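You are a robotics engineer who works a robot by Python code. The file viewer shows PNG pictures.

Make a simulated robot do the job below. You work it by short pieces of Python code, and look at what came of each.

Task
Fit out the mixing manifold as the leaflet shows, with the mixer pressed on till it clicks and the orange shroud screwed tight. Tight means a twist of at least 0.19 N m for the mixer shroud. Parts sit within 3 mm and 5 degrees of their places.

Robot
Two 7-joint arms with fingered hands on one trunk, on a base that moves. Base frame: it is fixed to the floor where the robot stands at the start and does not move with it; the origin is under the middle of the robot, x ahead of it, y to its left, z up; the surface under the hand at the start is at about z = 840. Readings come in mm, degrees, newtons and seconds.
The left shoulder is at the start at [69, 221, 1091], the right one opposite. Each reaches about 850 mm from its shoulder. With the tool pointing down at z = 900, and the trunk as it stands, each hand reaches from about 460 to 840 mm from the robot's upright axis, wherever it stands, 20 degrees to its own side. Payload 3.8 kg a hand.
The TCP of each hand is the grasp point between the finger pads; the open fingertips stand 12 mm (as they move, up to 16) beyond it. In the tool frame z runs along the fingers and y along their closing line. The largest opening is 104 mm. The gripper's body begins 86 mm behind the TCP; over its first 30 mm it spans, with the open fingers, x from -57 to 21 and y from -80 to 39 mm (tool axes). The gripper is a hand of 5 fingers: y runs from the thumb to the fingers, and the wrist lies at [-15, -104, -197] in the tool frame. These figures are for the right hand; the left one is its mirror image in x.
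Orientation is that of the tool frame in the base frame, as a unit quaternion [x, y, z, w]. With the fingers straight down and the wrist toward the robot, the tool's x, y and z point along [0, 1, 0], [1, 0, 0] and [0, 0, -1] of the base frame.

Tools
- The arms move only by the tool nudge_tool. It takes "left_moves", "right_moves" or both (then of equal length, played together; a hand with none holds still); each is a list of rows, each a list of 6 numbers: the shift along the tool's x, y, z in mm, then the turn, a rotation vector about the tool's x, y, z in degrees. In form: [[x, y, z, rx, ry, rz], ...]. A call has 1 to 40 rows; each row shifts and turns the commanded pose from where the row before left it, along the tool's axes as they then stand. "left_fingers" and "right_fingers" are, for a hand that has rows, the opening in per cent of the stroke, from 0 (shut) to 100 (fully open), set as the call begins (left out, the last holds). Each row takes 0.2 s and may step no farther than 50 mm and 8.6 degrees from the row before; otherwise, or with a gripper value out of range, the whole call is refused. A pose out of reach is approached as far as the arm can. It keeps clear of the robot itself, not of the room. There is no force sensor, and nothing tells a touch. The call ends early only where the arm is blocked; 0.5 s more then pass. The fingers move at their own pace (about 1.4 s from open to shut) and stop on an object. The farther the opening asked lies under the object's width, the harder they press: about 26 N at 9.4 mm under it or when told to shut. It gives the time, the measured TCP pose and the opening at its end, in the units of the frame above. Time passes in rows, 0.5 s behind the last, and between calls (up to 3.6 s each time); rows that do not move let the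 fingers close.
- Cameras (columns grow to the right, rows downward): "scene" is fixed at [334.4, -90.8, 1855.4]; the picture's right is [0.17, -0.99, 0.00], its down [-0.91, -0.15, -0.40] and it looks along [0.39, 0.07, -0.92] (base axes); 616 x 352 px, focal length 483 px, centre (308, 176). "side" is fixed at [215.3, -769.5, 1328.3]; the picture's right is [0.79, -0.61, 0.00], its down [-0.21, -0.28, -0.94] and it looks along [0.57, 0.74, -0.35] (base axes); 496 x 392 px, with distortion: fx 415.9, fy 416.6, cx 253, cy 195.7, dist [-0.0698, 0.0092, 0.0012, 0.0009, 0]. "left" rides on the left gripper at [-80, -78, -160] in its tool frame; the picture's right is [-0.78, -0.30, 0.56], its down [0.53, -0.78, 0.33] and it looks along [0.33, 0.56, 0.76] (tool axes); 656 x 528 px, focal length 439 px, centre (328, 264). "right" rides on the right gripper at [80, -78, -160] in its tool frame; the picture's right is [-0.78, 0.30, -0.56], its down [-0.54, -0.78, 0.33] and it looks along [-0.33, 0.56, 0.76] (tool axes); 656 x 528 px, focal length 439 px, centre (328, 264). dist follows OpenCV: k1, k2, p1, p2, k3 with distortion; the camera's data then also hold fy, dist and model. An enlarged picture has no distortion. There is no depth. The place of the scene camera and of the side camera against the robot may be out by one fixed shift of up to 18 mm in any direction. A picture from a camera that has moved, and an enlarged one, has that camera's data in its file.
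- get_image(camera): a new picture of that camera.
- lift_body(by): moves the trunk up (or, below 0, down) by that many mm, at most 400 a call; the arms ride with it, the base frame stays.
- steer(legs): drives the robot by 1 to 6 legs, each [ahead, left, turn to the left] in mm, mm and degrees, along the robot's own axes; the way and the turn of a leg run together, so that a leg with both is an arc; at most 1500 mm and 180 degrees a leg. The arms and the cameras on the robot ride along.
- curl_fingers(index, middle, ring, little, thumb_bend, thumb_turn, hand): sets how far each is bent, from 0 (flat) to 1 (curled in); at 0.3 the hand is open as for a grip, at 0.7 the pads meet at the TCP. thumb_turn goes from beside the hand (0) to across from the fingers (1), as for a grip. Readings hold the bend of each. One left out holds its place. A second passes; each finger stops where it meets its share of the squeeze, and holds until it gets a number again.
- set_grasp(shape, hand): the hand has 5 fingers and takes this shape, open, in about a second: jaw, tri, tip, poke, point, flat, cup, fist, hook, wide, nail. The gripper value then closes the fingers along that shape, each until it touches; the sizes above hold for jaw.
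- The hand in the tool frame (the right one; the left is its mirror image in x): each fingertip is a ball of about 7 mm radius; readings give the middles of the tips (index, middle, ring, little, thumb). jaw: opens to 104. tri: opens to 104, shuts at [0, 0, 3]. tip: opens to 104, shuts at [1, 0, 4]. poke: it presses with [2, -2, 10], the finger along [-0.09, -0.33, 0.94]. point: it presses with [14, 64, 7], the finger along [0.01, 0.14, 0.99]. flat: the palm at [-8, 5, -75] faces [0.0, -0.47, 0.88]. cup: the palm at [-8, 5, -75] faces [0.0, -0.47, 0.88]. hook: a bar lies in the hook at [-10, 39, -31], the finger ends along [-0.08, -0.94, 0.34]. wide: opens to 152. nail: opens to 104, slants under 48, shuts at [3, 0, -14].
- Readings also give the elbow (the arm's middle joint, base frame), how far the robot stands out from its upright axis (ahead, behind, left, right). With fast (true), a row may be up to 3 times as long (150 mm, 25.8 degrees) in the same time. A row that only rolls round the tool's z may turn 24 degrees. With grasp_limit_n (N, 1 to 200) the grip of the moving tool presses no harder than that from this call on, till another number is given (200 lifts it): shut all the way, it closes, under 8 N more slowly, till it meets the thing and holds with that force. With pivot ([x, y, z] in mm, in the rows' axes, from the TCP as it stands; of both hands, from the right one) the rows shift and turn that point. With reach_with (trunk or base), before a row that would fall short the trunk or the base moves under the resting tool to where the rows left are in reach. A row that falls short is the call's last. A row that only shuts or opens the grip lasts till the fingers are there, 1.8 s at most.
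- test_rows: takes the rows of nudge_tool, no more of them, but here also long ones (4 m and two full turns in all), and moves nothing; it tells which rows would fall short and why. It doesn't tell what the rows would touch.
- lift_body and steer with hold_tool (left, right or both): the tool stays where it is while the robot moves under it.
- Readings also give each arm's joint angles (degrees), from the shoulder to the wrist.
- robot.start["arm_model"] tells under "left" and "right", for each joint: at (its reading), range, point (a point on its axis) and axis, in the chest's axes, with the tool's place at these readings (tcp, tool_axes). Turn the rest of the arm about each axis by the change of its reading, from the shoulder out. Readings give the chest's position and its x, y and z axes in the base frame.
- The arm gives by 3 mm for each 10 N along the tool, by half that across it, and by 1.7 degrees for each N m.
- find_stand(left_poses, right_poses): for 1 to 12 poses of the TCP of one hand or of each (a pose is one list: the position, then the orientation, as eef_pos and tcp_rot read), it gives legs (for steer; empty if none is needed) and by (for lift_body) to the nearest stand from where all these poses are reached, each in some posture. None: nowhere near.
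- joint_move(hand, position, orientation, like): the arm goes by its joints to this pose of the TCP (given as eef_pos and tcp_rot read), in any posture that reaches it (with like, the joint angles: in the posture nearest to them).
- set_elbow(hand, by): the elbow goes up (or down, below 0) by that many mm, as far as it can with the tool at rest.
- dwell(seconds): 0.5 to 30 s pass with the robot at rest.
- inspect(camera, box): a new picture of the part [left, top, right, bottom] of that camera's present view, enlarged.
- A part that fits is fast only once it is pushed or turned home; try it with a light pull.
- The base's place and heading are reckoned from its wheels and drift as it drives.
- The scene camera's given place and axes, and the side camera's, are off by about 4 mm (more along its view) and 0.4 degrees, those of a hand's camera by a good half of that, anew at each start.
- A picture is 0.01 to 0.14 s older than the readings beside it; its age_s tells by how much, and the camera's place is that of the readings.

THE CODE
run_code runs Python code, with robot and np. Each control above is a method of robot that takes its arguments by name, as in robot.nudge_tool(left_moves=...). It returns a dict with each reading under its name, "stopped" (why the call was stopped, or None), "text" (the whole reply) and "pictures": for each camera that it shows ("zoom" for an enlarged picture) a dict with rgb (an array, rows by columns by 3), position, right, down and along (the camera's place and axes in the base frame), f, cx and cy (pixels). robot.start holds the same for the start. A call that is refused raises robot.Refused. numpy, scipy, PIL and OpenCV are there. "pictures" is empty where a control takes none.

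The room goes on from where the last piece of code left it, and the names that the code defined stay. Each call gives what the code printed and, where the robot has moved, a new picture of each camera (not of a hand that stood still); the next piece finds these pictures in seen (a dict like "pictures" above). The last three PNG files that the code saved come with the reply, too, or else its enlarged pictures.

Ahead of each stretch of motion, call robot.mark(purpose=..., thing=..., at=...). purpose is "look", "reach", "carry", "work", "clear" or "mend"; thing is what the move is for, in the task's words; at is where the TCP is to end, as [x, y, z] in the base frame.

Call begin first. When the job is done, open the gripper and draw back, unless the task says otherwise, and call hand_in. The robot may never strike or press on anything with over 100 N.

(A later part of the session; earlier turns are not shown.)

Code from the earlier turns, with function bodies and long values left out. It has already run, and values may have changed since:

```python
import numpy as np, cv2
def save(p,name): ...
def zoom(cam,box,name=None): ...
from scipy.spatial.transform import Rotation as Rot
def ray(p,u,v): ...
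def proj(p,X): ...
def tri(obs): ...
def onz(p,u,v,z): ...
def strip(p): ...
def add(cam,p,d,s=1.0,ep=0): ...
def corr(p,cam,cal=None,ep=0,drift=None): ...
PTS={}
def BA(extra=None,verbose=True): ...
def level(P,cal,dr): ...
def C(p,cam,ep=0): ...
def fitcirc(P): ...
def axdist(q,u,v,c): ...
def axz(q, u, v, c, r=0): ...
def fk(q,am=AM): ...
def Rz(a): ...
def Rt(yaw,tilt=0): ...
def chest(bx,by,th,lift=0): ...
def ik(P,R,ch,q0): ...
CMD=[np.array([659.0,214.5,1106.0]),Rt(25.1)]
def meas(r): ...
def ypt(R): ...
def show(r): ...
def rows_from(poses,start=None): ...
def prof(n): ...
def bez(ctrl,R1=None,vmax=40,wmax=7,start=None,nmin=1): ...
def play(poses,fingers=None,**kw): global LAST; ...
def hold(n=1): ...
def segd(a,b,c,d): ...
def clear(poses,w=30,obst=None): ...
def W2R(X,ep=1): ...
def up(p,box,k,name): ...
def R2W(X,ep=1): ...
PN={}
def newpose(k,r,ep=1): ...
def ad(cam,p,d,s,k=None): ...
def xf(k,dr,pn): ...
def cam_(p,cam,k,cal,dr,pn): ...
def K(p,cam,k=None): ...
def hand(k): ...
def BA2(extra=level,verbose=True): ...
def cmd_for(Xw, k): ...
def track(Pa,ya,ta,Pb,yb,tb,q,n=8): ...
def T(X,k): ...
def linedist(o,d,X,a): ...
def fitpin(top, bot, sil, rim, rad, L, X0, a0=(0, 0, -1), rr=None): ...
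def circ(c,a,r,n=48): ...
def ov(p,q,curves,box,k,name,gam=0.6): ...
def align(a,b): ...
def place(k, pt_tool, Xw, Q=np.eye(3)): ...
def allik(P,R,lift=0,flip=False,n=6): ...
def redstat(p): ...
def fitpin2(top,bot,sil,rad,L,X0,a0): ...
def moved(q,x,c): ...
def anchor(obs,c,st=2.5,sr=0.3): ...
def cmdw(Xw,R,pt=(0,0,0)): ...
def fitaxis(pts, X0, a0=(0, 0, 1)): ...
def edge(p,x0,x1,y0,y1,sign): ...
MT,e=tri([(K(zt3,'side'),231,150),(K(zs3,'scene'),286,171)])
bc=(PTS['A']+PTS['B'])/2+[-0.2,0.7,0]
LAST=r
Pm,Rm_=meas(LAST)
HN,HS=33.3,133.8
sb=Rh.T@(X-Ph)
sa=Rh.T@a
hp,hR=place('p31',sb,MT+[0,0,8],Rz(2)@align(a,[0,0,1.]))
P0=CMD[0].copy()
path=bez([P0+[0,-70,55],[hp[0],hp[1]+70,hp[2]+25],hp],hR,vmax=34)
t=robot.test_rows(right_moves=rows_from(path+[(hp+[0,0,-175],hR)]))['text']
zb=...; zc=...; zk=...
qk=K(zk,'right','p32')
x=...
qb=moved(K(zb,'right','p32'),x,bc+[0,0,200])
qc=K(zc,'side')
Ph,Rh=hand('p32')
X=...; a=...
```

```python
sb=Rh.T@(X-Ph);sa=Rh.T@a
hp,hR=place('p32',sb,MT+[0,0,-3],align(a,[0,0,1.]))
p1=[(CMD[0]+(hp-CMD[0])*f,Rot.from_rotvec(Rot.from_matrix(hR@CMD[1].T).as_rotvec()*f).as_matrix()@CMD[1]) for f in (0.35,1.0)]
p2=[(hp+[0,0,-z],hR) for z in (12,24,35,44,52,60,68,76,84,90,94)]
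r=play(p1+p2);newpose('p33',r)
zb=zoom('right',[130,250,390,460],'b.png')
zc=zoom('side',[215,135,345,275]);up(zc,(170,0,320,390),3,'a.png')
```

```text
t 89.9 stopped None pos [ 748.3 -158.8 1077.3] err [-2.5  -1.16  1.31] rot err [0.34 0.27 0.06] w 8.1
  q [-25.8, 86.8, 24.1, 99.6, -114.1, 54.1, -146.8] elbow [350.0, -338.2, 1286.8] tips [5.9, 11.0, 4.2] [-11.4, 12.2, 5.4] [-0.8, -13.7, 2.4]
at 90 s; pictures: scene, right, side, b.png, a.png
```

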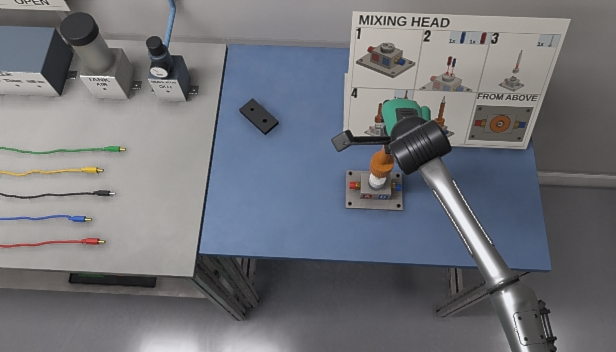

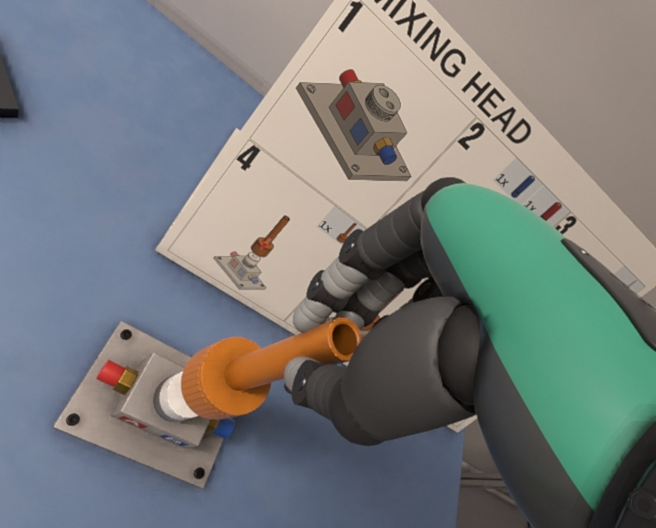

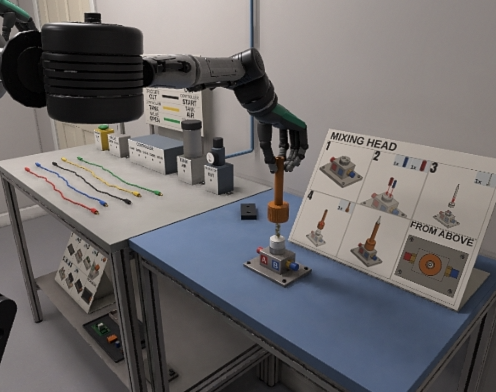

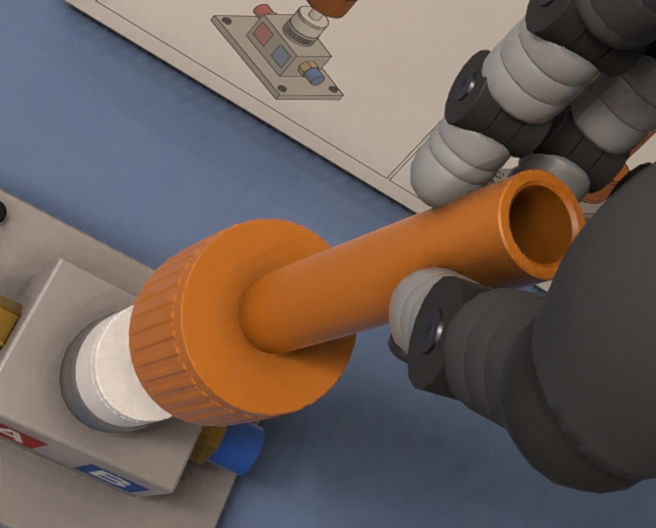

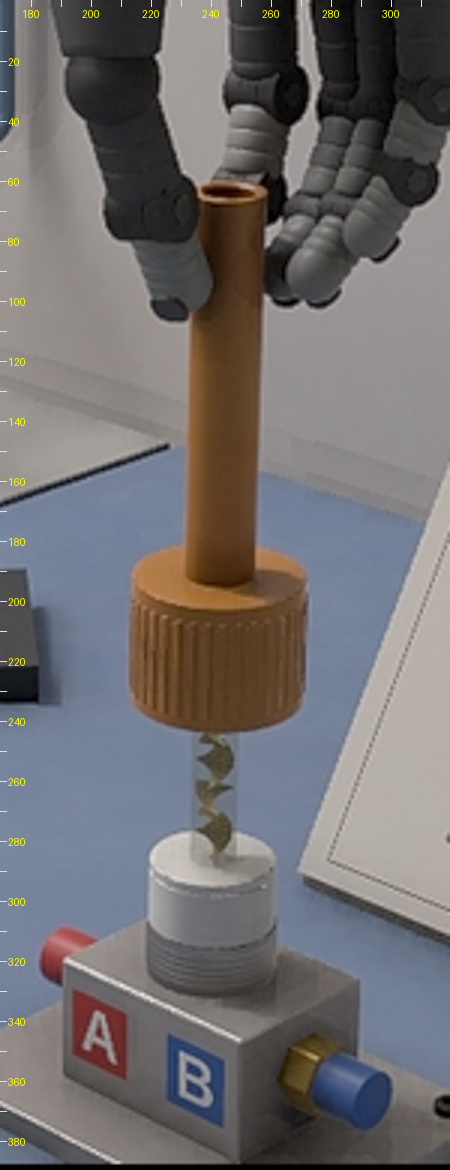

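```python
P0=CMD[0].copy()
r=play([(P0+[0.3*min(1,z/20),0.3*min(1,z/20),-z],CMD[1]) for z in (5,15,26,35,41,45,49,53,57,60,62)]);newpose('p34',r)
zb=zoom('right',[130,250,390,460],'b.png')
zc=zoom('side',[215,160,345,280]);up(zc,(170,0,320,390),3,'a.png')
zd=zoom('side',[236,205,319,270]);up(zd,(160,130,340,330),4,'c.png')
```

```text
t 92.4 stopped None pos [ 749.1 -158.3 1015.8] err [-2.   -0.96  1.81] rot err [0.19 0.1  0.06] w 8.1
  q [-32.0, 93.3, 15.8, 97.3, -116.1, 40.2, -138.1] elbow [366.0, -330.9, 1308.8] tips [5.9, 11.0, 4.2] [-11.4, 12.2, 5.4] [-0.8, -13.7, 2.4]
at 92 s; pictures: scene, right, side, b.png, a.png, c.png
```

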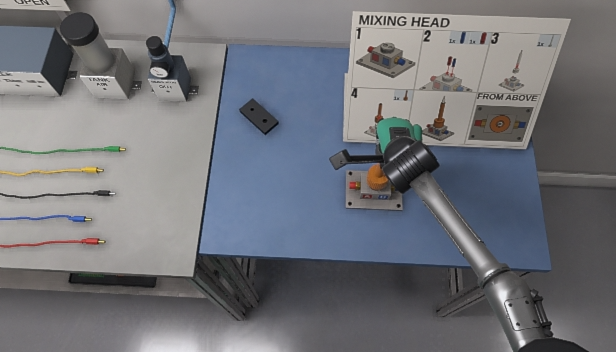

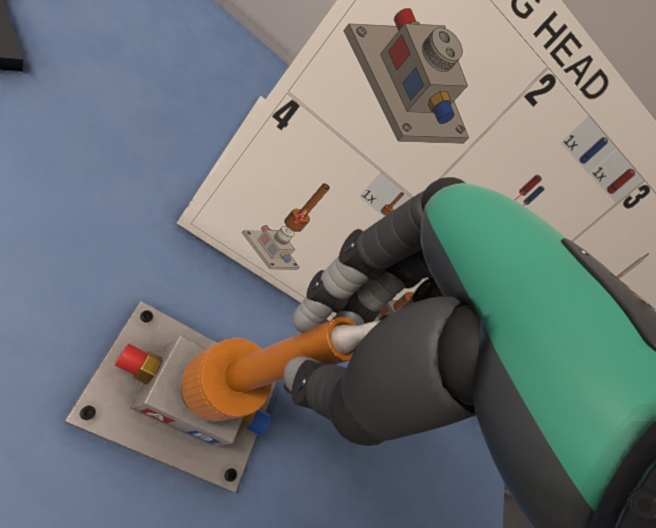

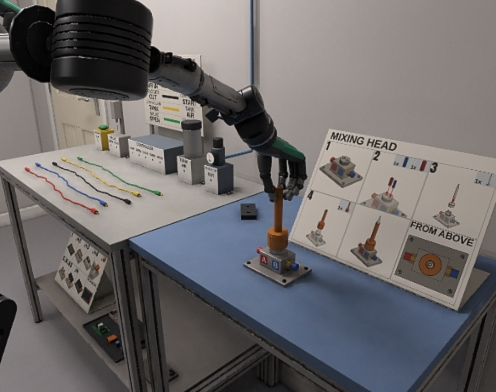

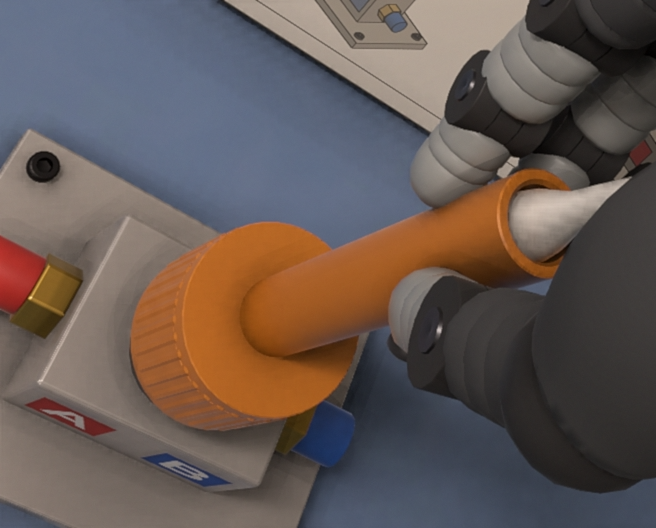

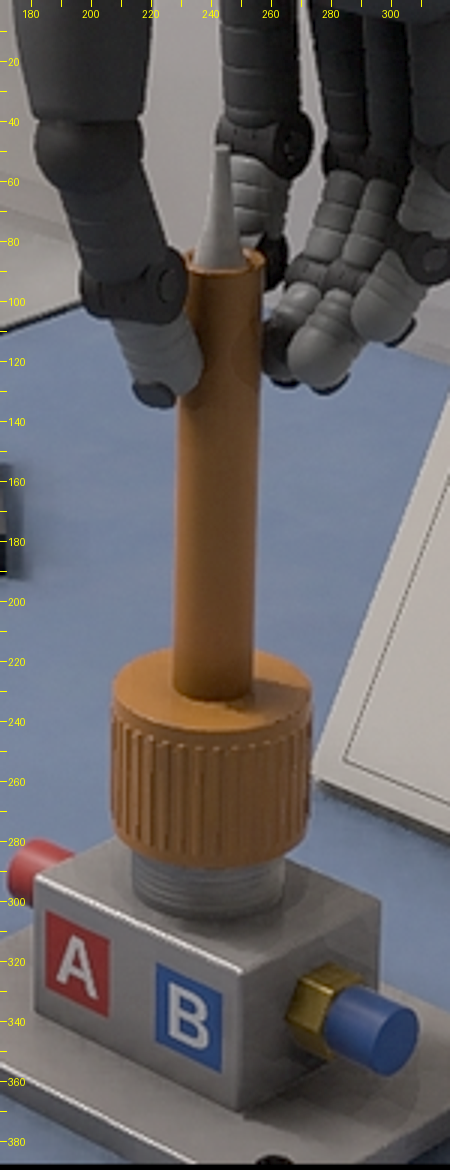

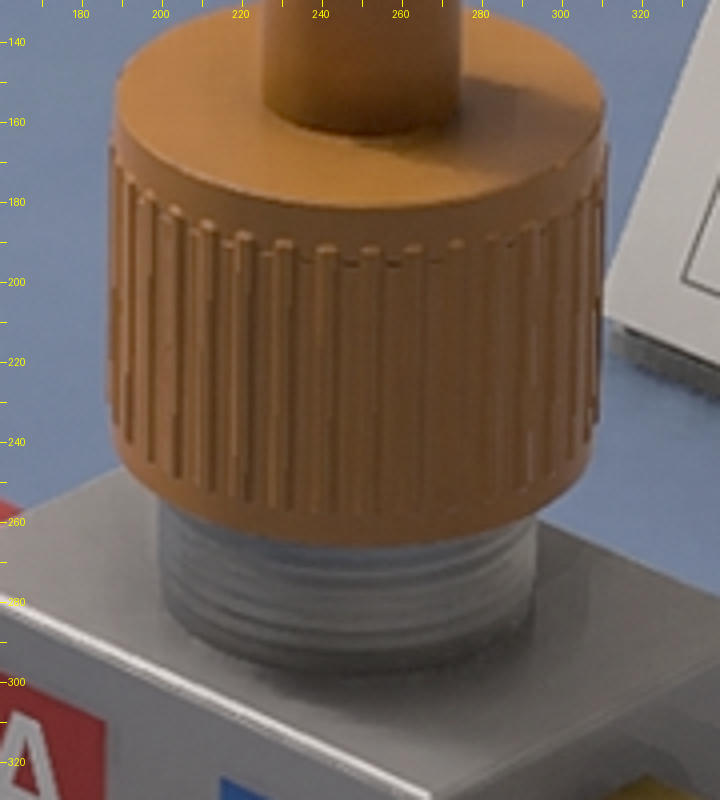

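```python
def nutz(name='c.png'):
    global zd
    zd=zoom('side',[236,205,319,270]);up(zd,(160,130,340,330),4,name)
    y=edge(zd,236,256,172,215,-1);q=K(zd,'side')
    return round(axz(q,247,y,bc,21.6)-HN-bc[2],2),y
print(nutz())
P0=CMD[0].copy()
r=play([(P0+[-0.4,0.35,-z],CMD[1]) for z in (1,2.2,3.4,4.5)])
print(nutz())
```

```text
(np.float64(1.92), 180.93)
t 93.4 stopped None pos [ 748.2 -157.3 1011.4] err [-2.5  -0.31  1.91] rot err [0.35 0.11 0.13] w 8.1
  q [-32.7, 93.7, 15.4, 97.2, -116.5, 39.2, -137.3] elbow [364.9, -330.9, 1311.1] tips [5.9, 11.0, 4.2] [-11.4, 12.2, 5.4] [-0.2, -13.7, 2.3]
(np.float64(-2.95), 193.42)
at 93 s; pictures: scene, right, side, c.png
```

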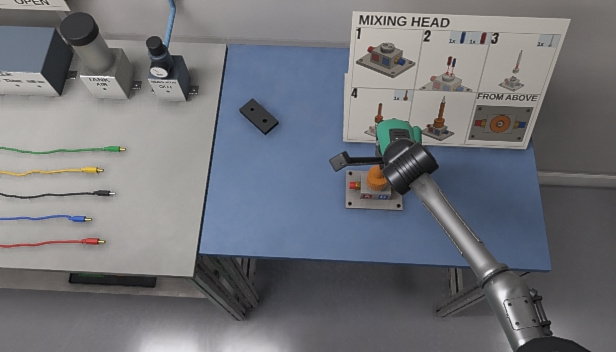

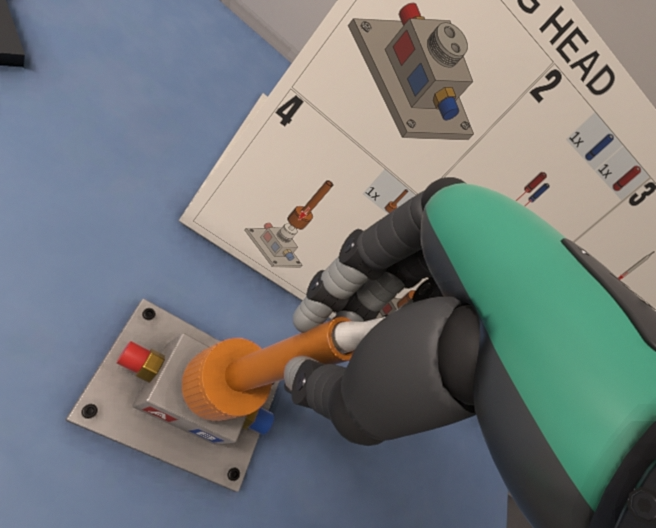

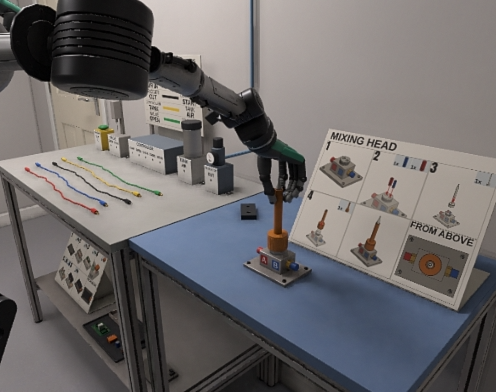

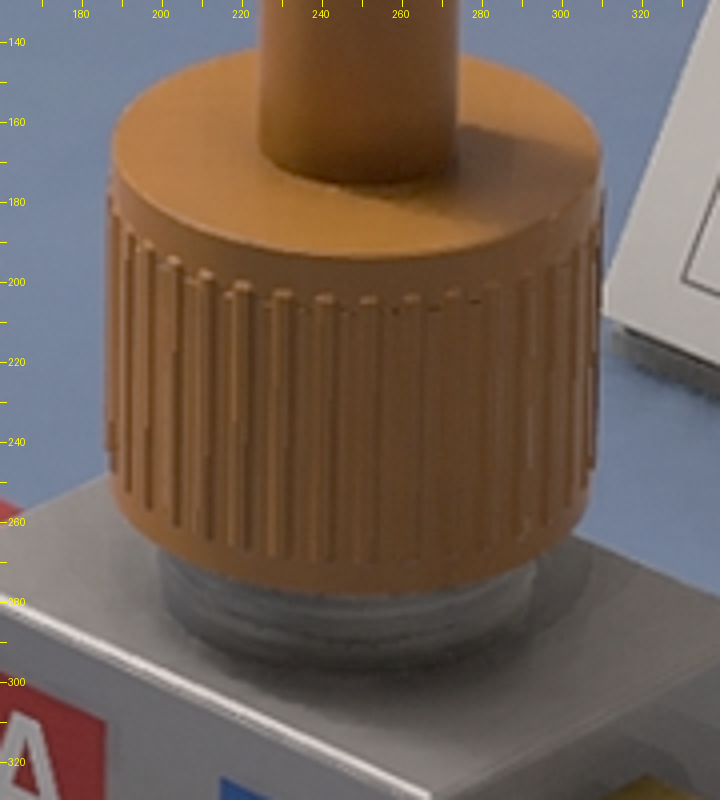

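```python
P0=CMD[0].copy()
r=play([(P0+[-0.2,0.15,-z],CMD[1]) for z in (1.2,2.5,3.8)])
print(nutz())
```

```text
t 94.3 stopped None pos [ 747.9 -157.5 1010.2] err [-2.6  -0.66  4.51] rot err [ 0.12 -0.15 -0.11] w 8.4
  q [-32.9, 94.1, 15.4, 97.2, -116.6, 39.0, -136.9] elbow [367.3, -330.4, 1309.2] tips [6.8, 9.3, 2.9] [-12.2, 10.9, 3.6] [-0.2, -13.7, 2.3]
(np.float64(-3.57), 195.02)
at 94 s; pictures: scene, side, c.png
```

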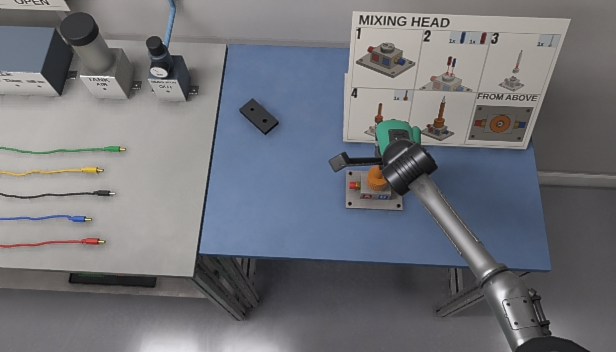

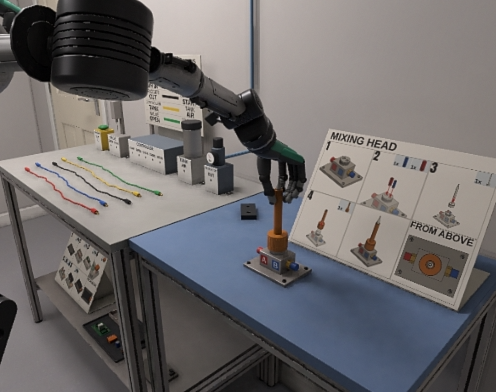

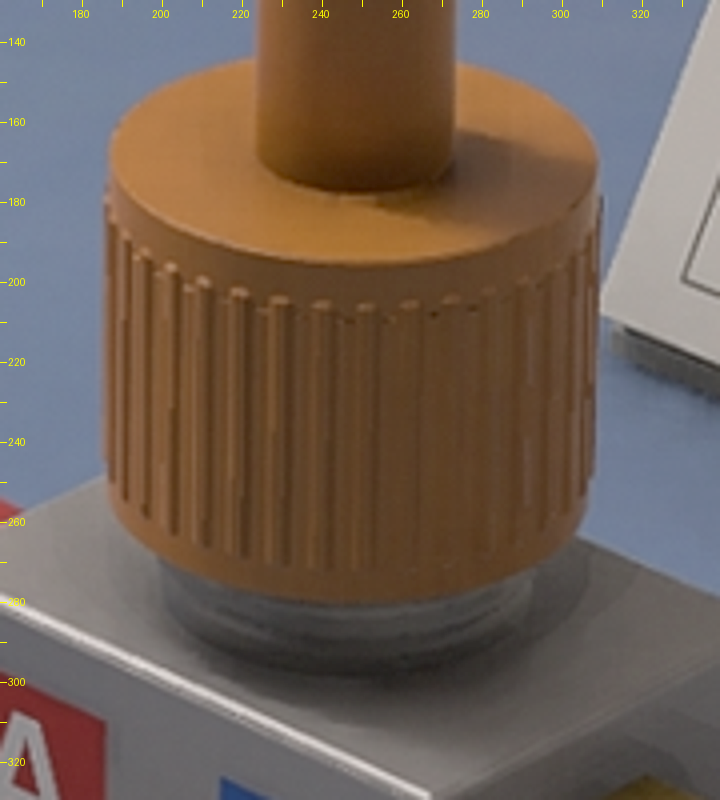

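```python
PV=np.array([-2.7,0.4,0])
AX=CMD[0]+CMD[1]@PV;print('axis (command frame)',AX,'yaw',ypt(CMD[1]),'tool z',CMD[1][:,2])
def turn(y1,dz=0,step=8.3,start=None,AXn=None):
    P0,Ra=start or CMD;y0=YAW[0];c0=P0+Ra@PV;c1=(c0 if AXn is None else np.array([AXn[0],AXn[1],c0[2]]))+[0,0,dz]
    lean=Rot.from_matrix(Rt(y0).T@Ra).as_rotvec()
    n=2
    while np.diff(np.r_[0,prof(n)]).max()*abs(y1-y0)>step: n+=1
    out=[]
    for u in prof(n):
        R=Rt(y0+(y1-y0)*u)@Rot.from_rotvec(lean*(1-u)).as_matrix();out.append((c0+(c1-c0)*u-R@PV,R))
    return out
YAW=[ypt(CMD[1])]
for y1 in (-130,-150,-170,-190,25,35,45):
    print(y1,robot.test_rows(right_moves=rows_from(turn(y1)))['text'].split('\n')[0][:400])
```

```text
axis (command frame) [ 751.23 -159.47 1005.75] yaw 7.018608799340899 tool z [ 0.03 -0.01 -1.  ]
-130 right hand would fall short: row 16, 17, 18 (row 16: joint 1, 2 at its end (1 is at the shoulder); short by 1.0 mm and 4.0 degrees; another posture of the arm reaches the last pose; with reach_with the robot looks for a place from which the rows are in reach)
-150 right hand would fall short: row 16, 17, 18, 19, 20 (row 16: joint 1, 2 at its end (1 is at the shoulder); short by 1.0 mm and 8.0 degrees; the last pose is in reach with the trunk moved by -50.0 mm; with reach_with the robot looks for a place from which the rows are in reach)
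-170 right hand would fall short: row 16, 17, 18, 19, 20, 21, 22 (row 16: joint 1, 2 at its end (1 is at the shoulder); short by 1.0 mm and 7.0 degrees; no clear posture reaches the last pose from here; it does with the base 100.0 mm ahead and 0.0 to the left; it does with the tool turned by [5.0, -30.0, 0.0] degrees about the base axes; with reach_with the robot looks for a place from which the rows a
-190 right hand would fall short: row 16, 17, 18, 19, 20, 21, 22, 23, 24, 25 (row 16: joint 1, 2 at its end (1 is at the shoulder); short by 1.0 mm and 8.0 degrees; no clear posture reaches the last pose from here; it does with the base 100.0 mm ahead and 0.0 to the left; it does with the tool turned by [-5.0, -30.0, 0.0] degrees about the base axes; with reach_with the robot looks for a place from whi
25 every row is in reach
35 every row is in reach
45 every row is in reach
at 94 s; pictures: scene, side
```

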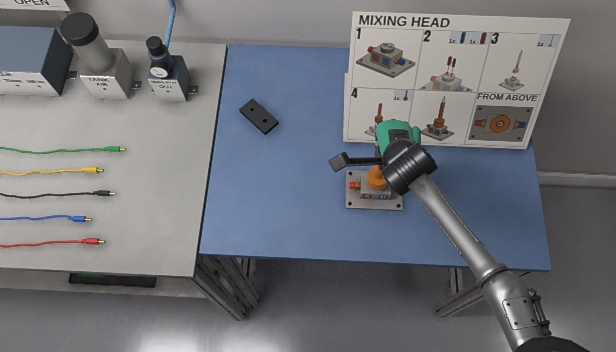

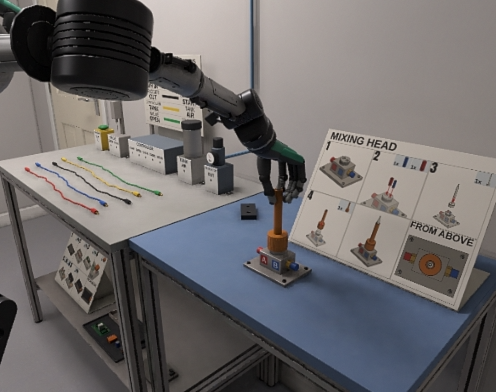

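```python
for y1 in (-90,-100,-110,60,75,90,110):
    print(y1,robot.test_rows(right_moves=rows_from(turn(y1)))['text'].split('\n')[0][:260])
chn=(np.array(LAST['chest position']),np.array(LAST['chest axes']).T)
for sg in (-1,1):
    q=np.array(LAST['right_joint angles'])
    for k in range(1,13):
        R=Rt(7+sg*10*k);q,e,el,w=ik(AX-R@PV,R,chn,q)
        if k%2==0: print(7+sg*10*k,q.round(0),round(e,1),el.round(0),w.round(0))
```

```text
-90 every row is in reach
-100 every row is in reach
-110 every row is in reach
60 every row is in reach
75 every row is in reach
90 every row is in reach
110 right hand would fall short: row 12, 13 (row 12: joint 1, 5 at its end (1 is at the shoulder); short by 1.0 mm and 7.0 degrees; another posture of the arm reaches the last pose; with reach_with the robot looks for a place from which the rows are in reach)
-13 [ -42.  104.   19.   97. -122.   46. -106.] 0.0 [ 393. -306. 1342.] [ 646. -148. 1203.]
-33 [ -49.  112.   23.   95. -120.   57.  -83.] 0.0 [ 419. -277. 1360.] [ 657. -113. 1203.]
-53 [ -55.  120.   27.   90. -111.   67.  -67.] 0.0 [ 443. -244. 1368.] [ 678.  -83. 1203.]
-73 [ -62.  127.   31.   80. -100.   75.  -56.] 0.0 [ 463. -210. 1365.] [ 709.  -63. 1203.]
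-93 [-63. 142.  17.  68. -74.  75. -48.] 0.0 [ 482. -146. 1380.] [ 745.  -54. 1203.]
-113 [-63. 144.  13.  63. -61.  80. -38.] 21.1 [ 484. -137. 1381.] [ 758.  -65. 1214.]
27 [ -28.  101.    3.   93.  -90.   27. -169.] 19.2 [ 376. -319. 1341.] [ 650. -201. 1201.]
47 [ -28.  119.  -13.  100.  -90.    3. -169.] 78.8 [ 398. -279. 1408.] [ 621. -189. 1183.]
67 [ -58.  143.  -25.   65. -129.  -58. -117.] 0.0 [ 473. -163. 1395.] [ 722. -261. 1203.]
87 [ -63.  131.   -2.   52. -161.  -67. -116.] 5.2 [ 467. -205. 1360.] [ 752. -263. 1205.]
107 [ -63.  136.   -6.   51. -161.  -76. -131.] 29.2 [ 473. -187. 1366.] [ 760. -249. 1217.]
127 [ -63.  141.  -12.   52. -161.  -82. -147.] 49.6 [ 480. -162. 1374.] [ 767. -228. 1228.]
at 94 s; pictures: scene, side
```

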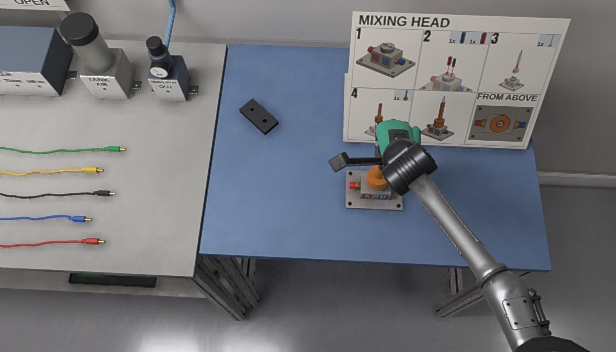

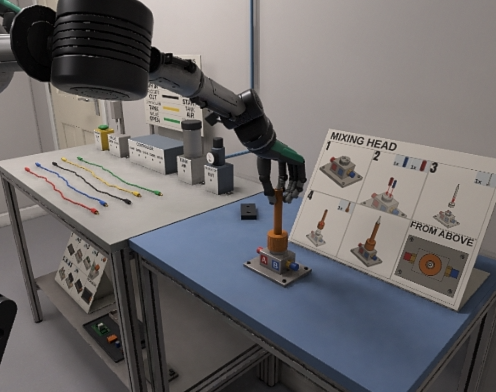

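```python
robot.mark(purpose='work',thing='orange shroud',at=[751,-159,1007])
path=turn(-100,dz=0.3)
r=play(path,fingers=0,grasp_limit_n=13);YAW[0]=-100
newpose('p35',r)
print(nutz())
zb=zoom('right',[130,250,390,460],'b.png')
zt3=zoom('side',[240,150,323,215]);up(zt3,(150,100,330,330),3,'a.png')
```

```text
t 98.0 stopped None pos [ 754.  -159.  1008.3] err [0.04 0.54 2.25] rot err [-0.37 -0.31 -0.1 ] w 7.2
  q [-66.6, 140.0, 23.2, 63.8, -75.4, 81.1, -44.2] elbow [485.9, -152.0, 1369.2] tips [6.7, 8.4, 3.9] [-10.8, 10.5, 3.8] [0.0, -12.2, 1.8]
(np.float64(-4.2), 196.64)
at 98 s; pictures: scene, right, side, c.png, b.png, a.png
```

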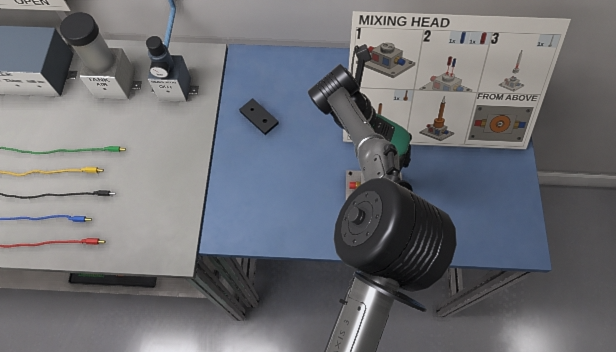

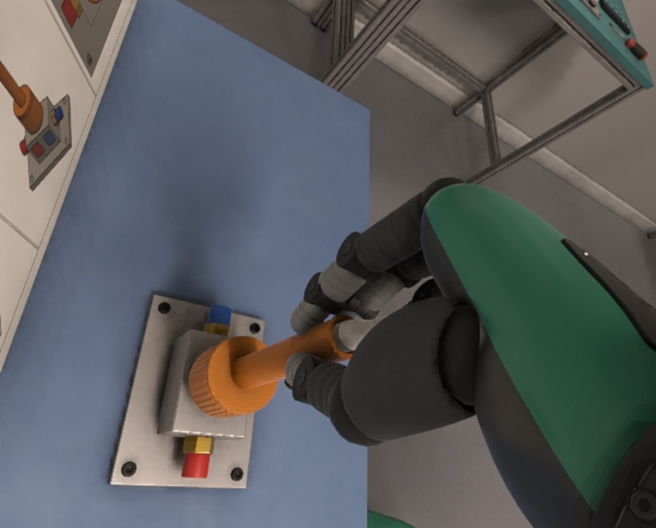

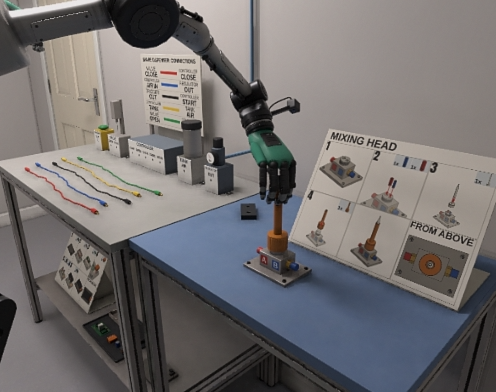

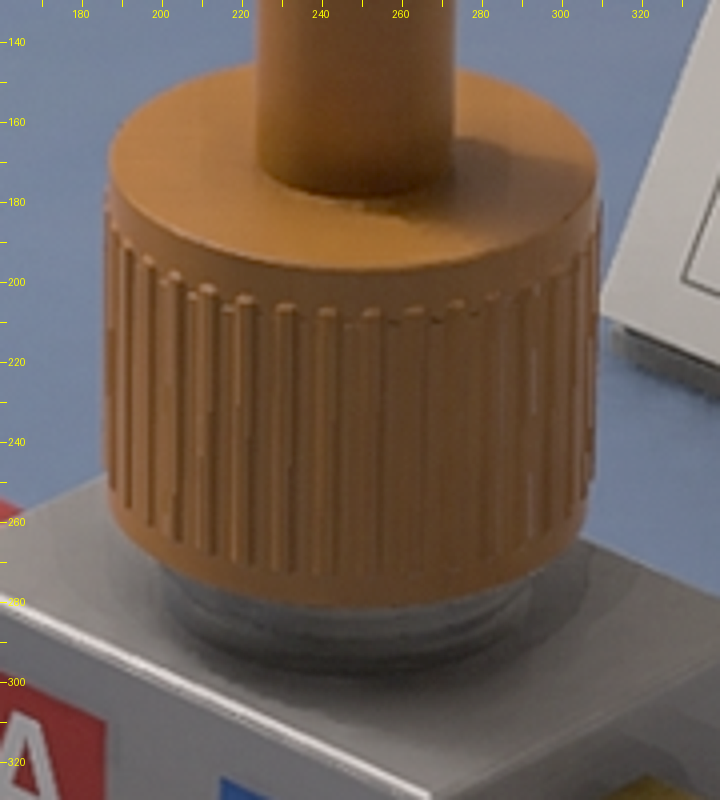

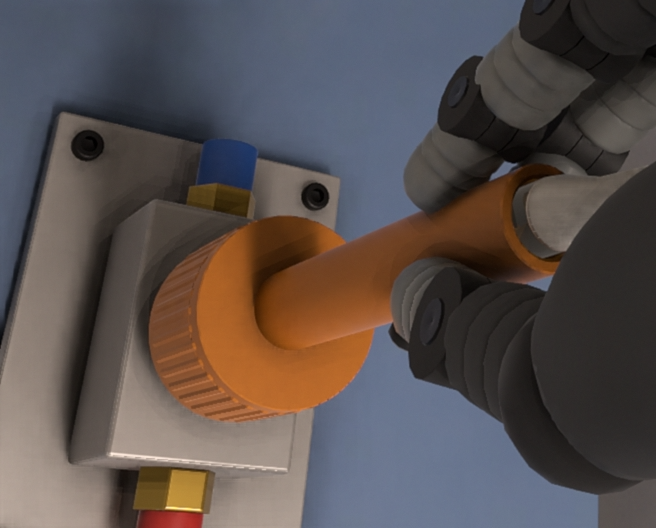

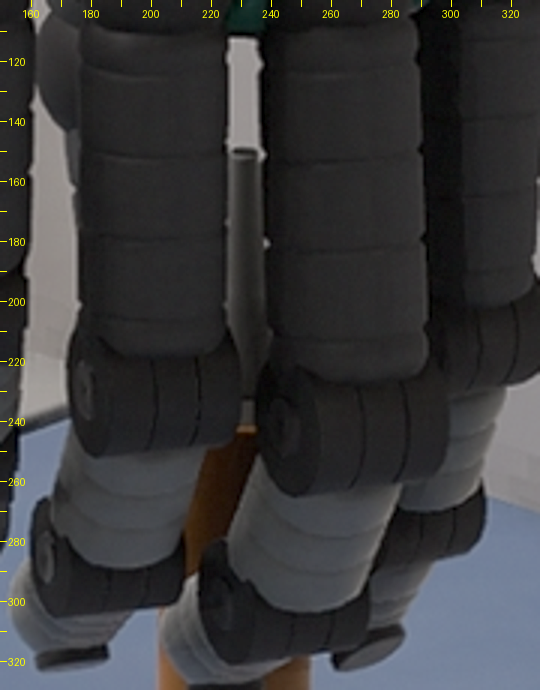

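```python
def back(y1,dz=0,fingers=30,step=19):
    # fingers open, then a pure roll about the shroud's axis
    global LAST
    y0=YAW[0];n=2
    while np.diff(np.r_[0,prof(n)]).max()*abs(y1-y0)>step: n+=1
    du=np.diff(np.r_[0,prof(n)])
    rows=[[0,0,0,0,0,0]]+([[0,0,float(-dz),0,0,0]] if dz else [])+[[0,0,0,0,0,float(-(y1-y0)*d)] for d in du]
    t=robot.test_rows(right_moves=rows)['text']
    assert t.startswith('every row'),t
    r=robot.nudge_tool(right_moves=rows,right_fingers=fingers,pivot=[float(v) for v in PV])
    c=CMD[0]+CMD[1]@PV+[0,0,dz];CMD[1]=Rt(y1);CMD[0]=c-CMD[1]@PV;YAW[0]=y1;LAST=r;show(r);return r
def tubetop(name='b.png'):
    # centre of the shroud's top ring in the tool frame, from the hand camera
    p=zoom('right',[270,290,380,378],name);return p
r=back(20)
newpose('p36',r)
print(nutz())
zb=tubetop()
zt3=zoom('side',[240,150,323,215]);up(zt3,(150,100,330,330),3,'a.png')
```

```text
t 101.6 stopped None pos [ 748.5 -157.  1008.2] err [-1.43  0.07  2.15] rot err [ 0.09 -0.07 -0.05] w 31.3
  q [-27.5, 109.6, -3.7, 91.8, -80.0, 20.7, -166.9] elbow [389.6, -303.7, 1370.9] tips [6.0, 22.3, 4.2] [-11.7, 21.4, 3.8] [0.0, -24.5, 2.8]
(np.float64(-4.18), 196.57)
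at 102 s; pictures: scene, right, side, c.png, b.png, a.png
```

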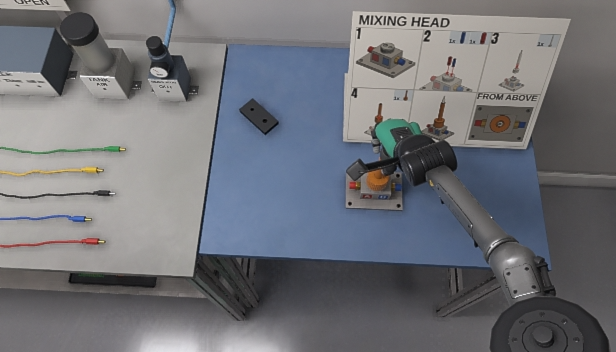

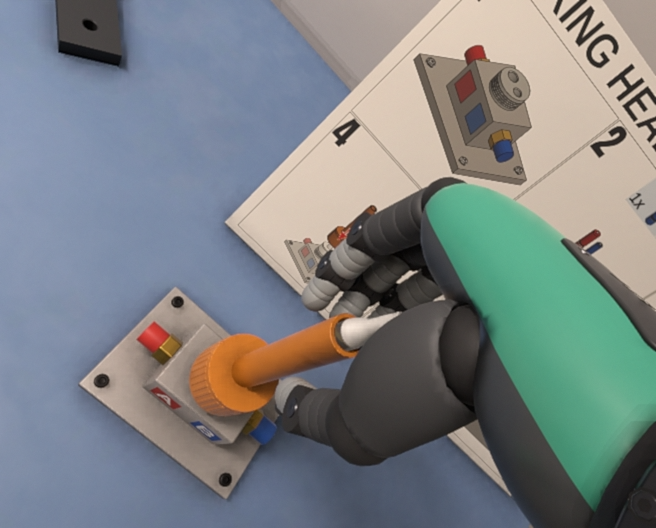

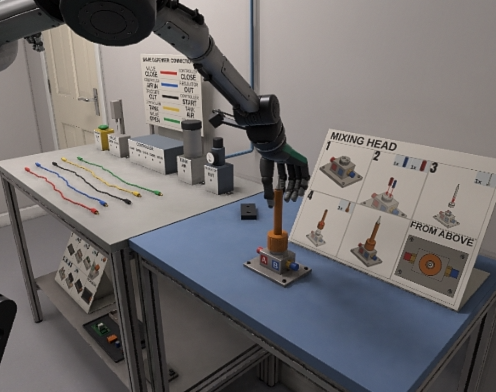

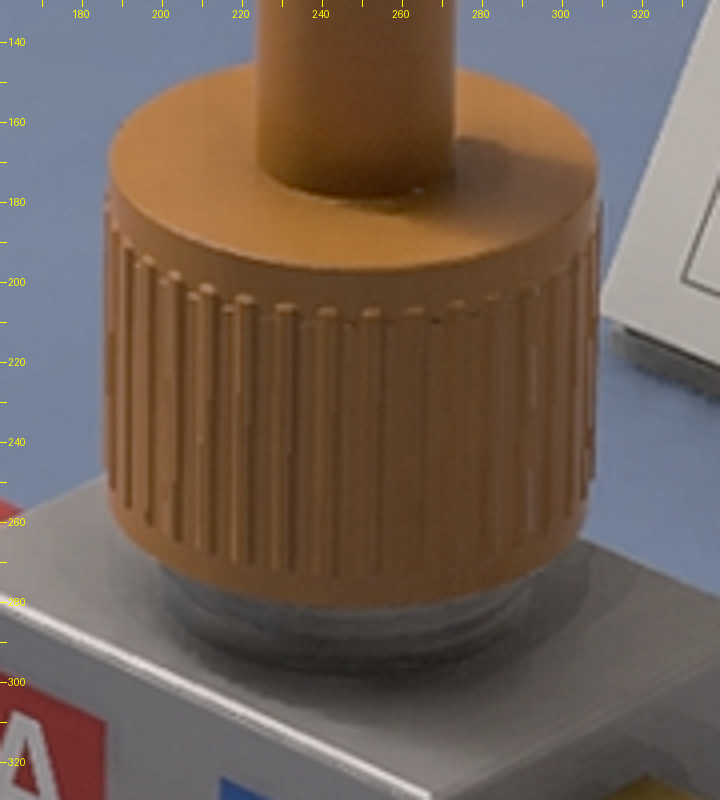

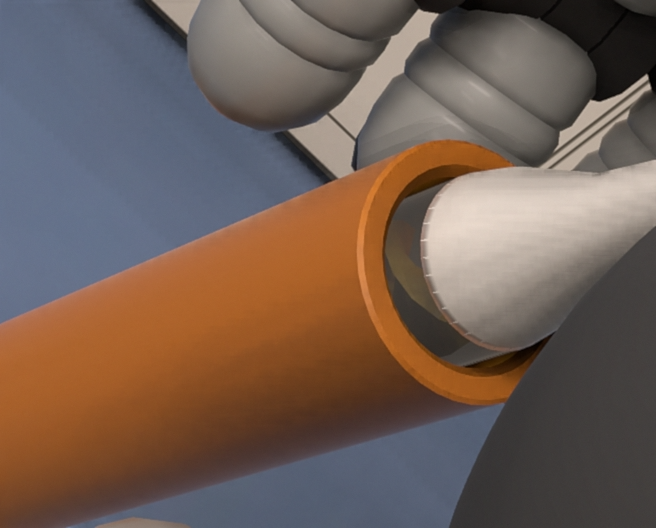

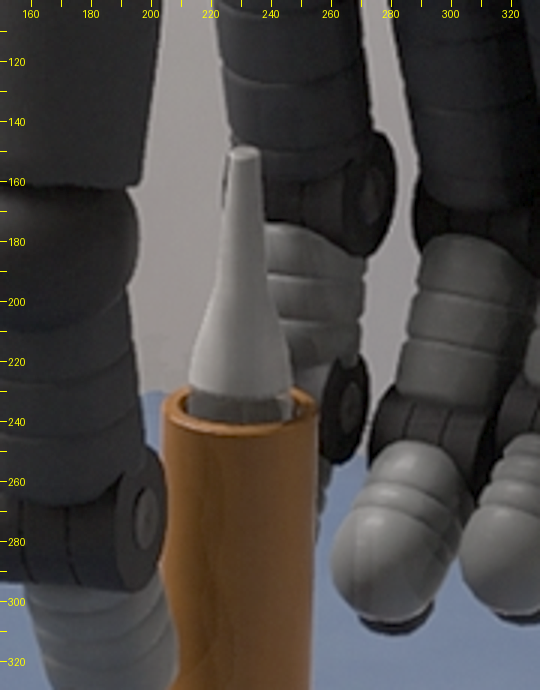

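```python
qb=K(zb,'right','p36');Xs=tri([(qb,462,272),(K(zt3,'side'),229.7,235)]);tt=T(Xs[0],'p36');print(Xs,tt)
off=CMD[1]@np.array([tt[0]-PV[0],tt[1]-PV[1],0]);print('offset',off)
def stroke(y1,force=13,dz=-0.7,AXn=None,step=8.3):
    path=hold(1)+turn(y1,dz=dz,AXn=AXn,step=step)
    t=robot.test_rows(right_moves=rows_from(path))['text'];assert t.startswith('every row'),t
    r=play(path,fingers=0,grasp_limit_n=force);YAW[0]=y1;return r
r=stroke(-98);print('nut',nutz())
zt3=zoom('side',[240,150,323,215]);up(zt3,(150,100,330,330),3,'a.png')
```

```text
(array([ 748.47, -164.35, 1027.07]), [0.3, 0.3]) [ -2.97  -0.24 -18.87]
offset [-0.51 -0.47  0.  ]
t 106.2 stopped None pos [ 752.3 -161.  1005.9] err [-1.66 -1.55  0.55] rot err [ 0.    0.   -0.26] w 8.4
  q [-65.2, 140.7, 20.4, 65.0, -74.1, 79.0, -45.8] elbow [485.6, -150.8, 1371.7] tips [6.1, 9.6, 3.7] [-11.4, 11.5, 4.3] [1.0, -12.8, 2.6]
nut (np.float64(-4.85), 198.28)
at 106 s; pictures: scene, right, side, c.png, a.png
```

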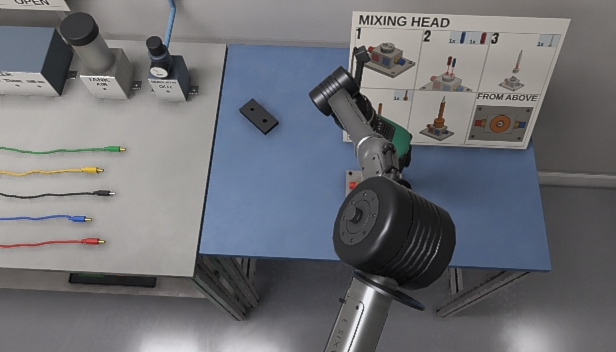

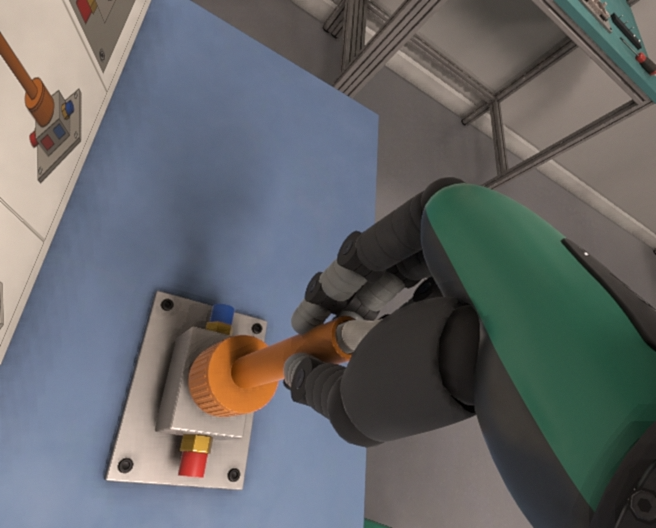

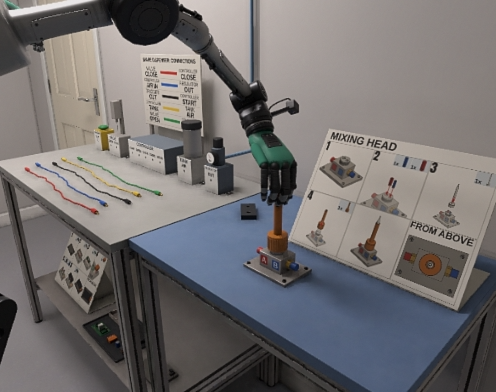

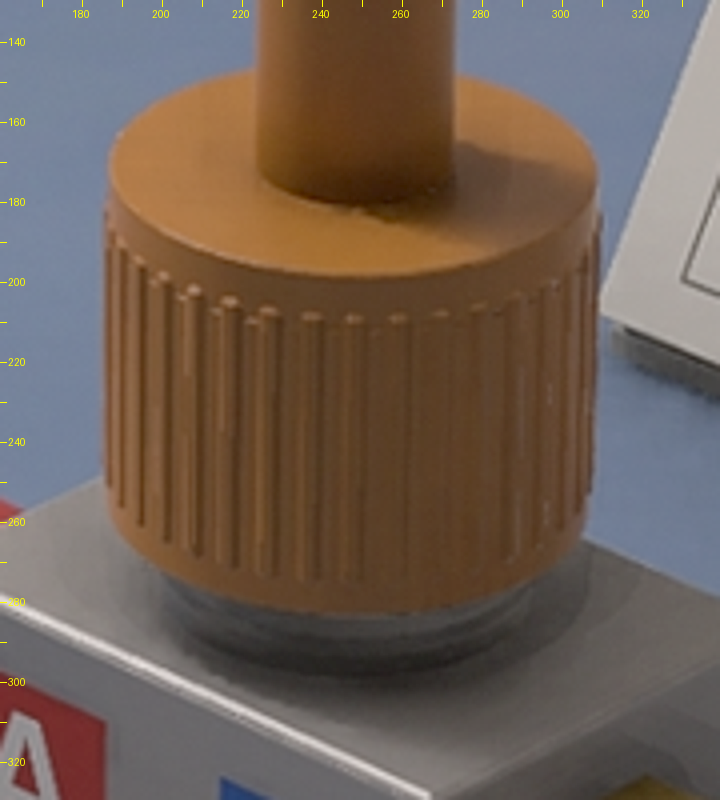

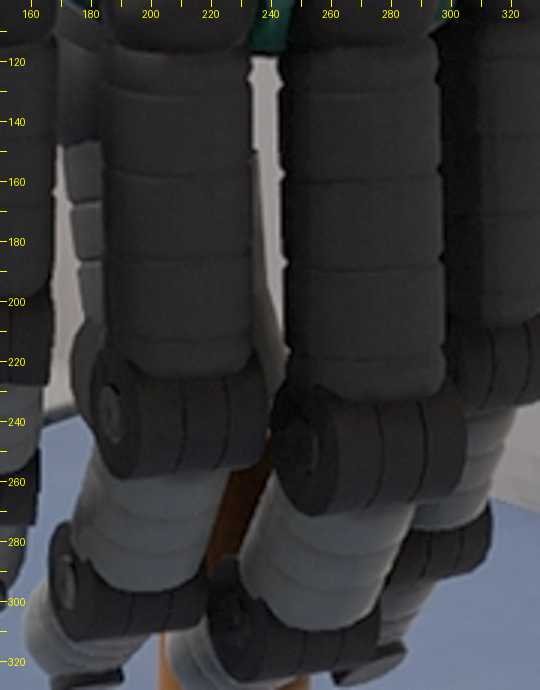

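```python
prev=nutz()[0];hist=[prev]
for i in range(4):
    back(20);stroke(-98,dz=-0.6)
    h=nutz()[0];hist.append(h);print('nut',h,'advance',round(prev-h,2))
    if prev-h<0.5: break
    prev=h
zt3=zoom('side',[240,150,323,215]);up(zt3,(150,100,330,330),3,'a.png')
```

```text
t 109.8 stopped None pos [ 748.3 -157.7 1007.5] err [-1.63 -0.63  2.15] rot err [-0.07 -0.09  0.11] w 30.5
  q [-27.7, 110.1, -4.3, 91.7, -79.3, 19.8, -167.3] elbow [390.4, -301.5, 1375.6] tips [6.3, 22.1, 3.7] [-11.0, 22.2, 4.0] [0.2, -23.8, 3.6]
t 114.4 stopped None pos [ 753.8 -160.  1006.8] err [-0.16 -0.55  2.05] rot err [-0.15 -0.45 -0.02] w 9.7
  q [-64.8, 140.5, 20.5, 65.7, -74.7, 78.9, -45.3] elbow [483.6, -151.5, 1373.5] tips [6.2, 9.5, 4.3] [-12.2, 12.0, 3.4] [-0.2, -11.7, 2.7]
nut -5.37 advance 0.52
t 118.0 stopped None pos [ 748.  -157.9 1008.3] err [-1.93 -0.83  3.55] rot err [0.07 0.09 0.2 ] w 31.7
  q [-27.2, 109.6, -4.1, 91.6, -78.7, 20.6, -168.2] elbow [389.6, -302.8, 1374.2] tips [7.2, 22.4, 4.3] [-11.1, 22.9, 3.4] [0.0, -24.2, 3.5]
t 123.2 stopped None pos [ 752.2 -159.6 1007.3] err [-1.76 -0.15  3.15] rot err [ 0.11 -0.12 -0.02] w 8.8
  q [-65.1, 140.1, 21.2, 65.5, -75.1, 79.2, -45.4] elbow [486.1, -151.7, 1373.8] tips [6.9, 10.9, 4.7] [-11.5, 13.3, 2.7] [1.3, -12.0, 2.7]
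nut -6.0 advance 0.63
t 126.7 stopped None pos [ 748.  -158.2 1006.5] err [-1.93 -1.13  2.35] rot err [ 0.07  0.09 -0.05] w 32.2
  q [-27.7, 109.1, -3.4, 91.6, -80.4, 21.0, -166.8] elbow [388.8, -303.4, 1370.7] tips [5.8, 23.0, 4.3] [-10.8, 23.0, 3.1] [0.2, -23.9, 3.4]
t 131.7 stopped None pos [ 753.6 -161.3 1007.1] err [-0.36 -1.85  3.55] rot err [-0.26 -0.44  0.09] w 8.7
  q [-65.0, 140.5, 20.6, 65.6, -75.0, 78.7, -45.1] elbow [488.6, -149.2, 1372.4] tips [6.6, 8.3, 4.4] [-10.6, 12.8, 2.7] [-0.5, -13.1, 1.6]
nut -6.47 advance 0.47
at 132 s; pictures: scene, side, c.png, a.png
```

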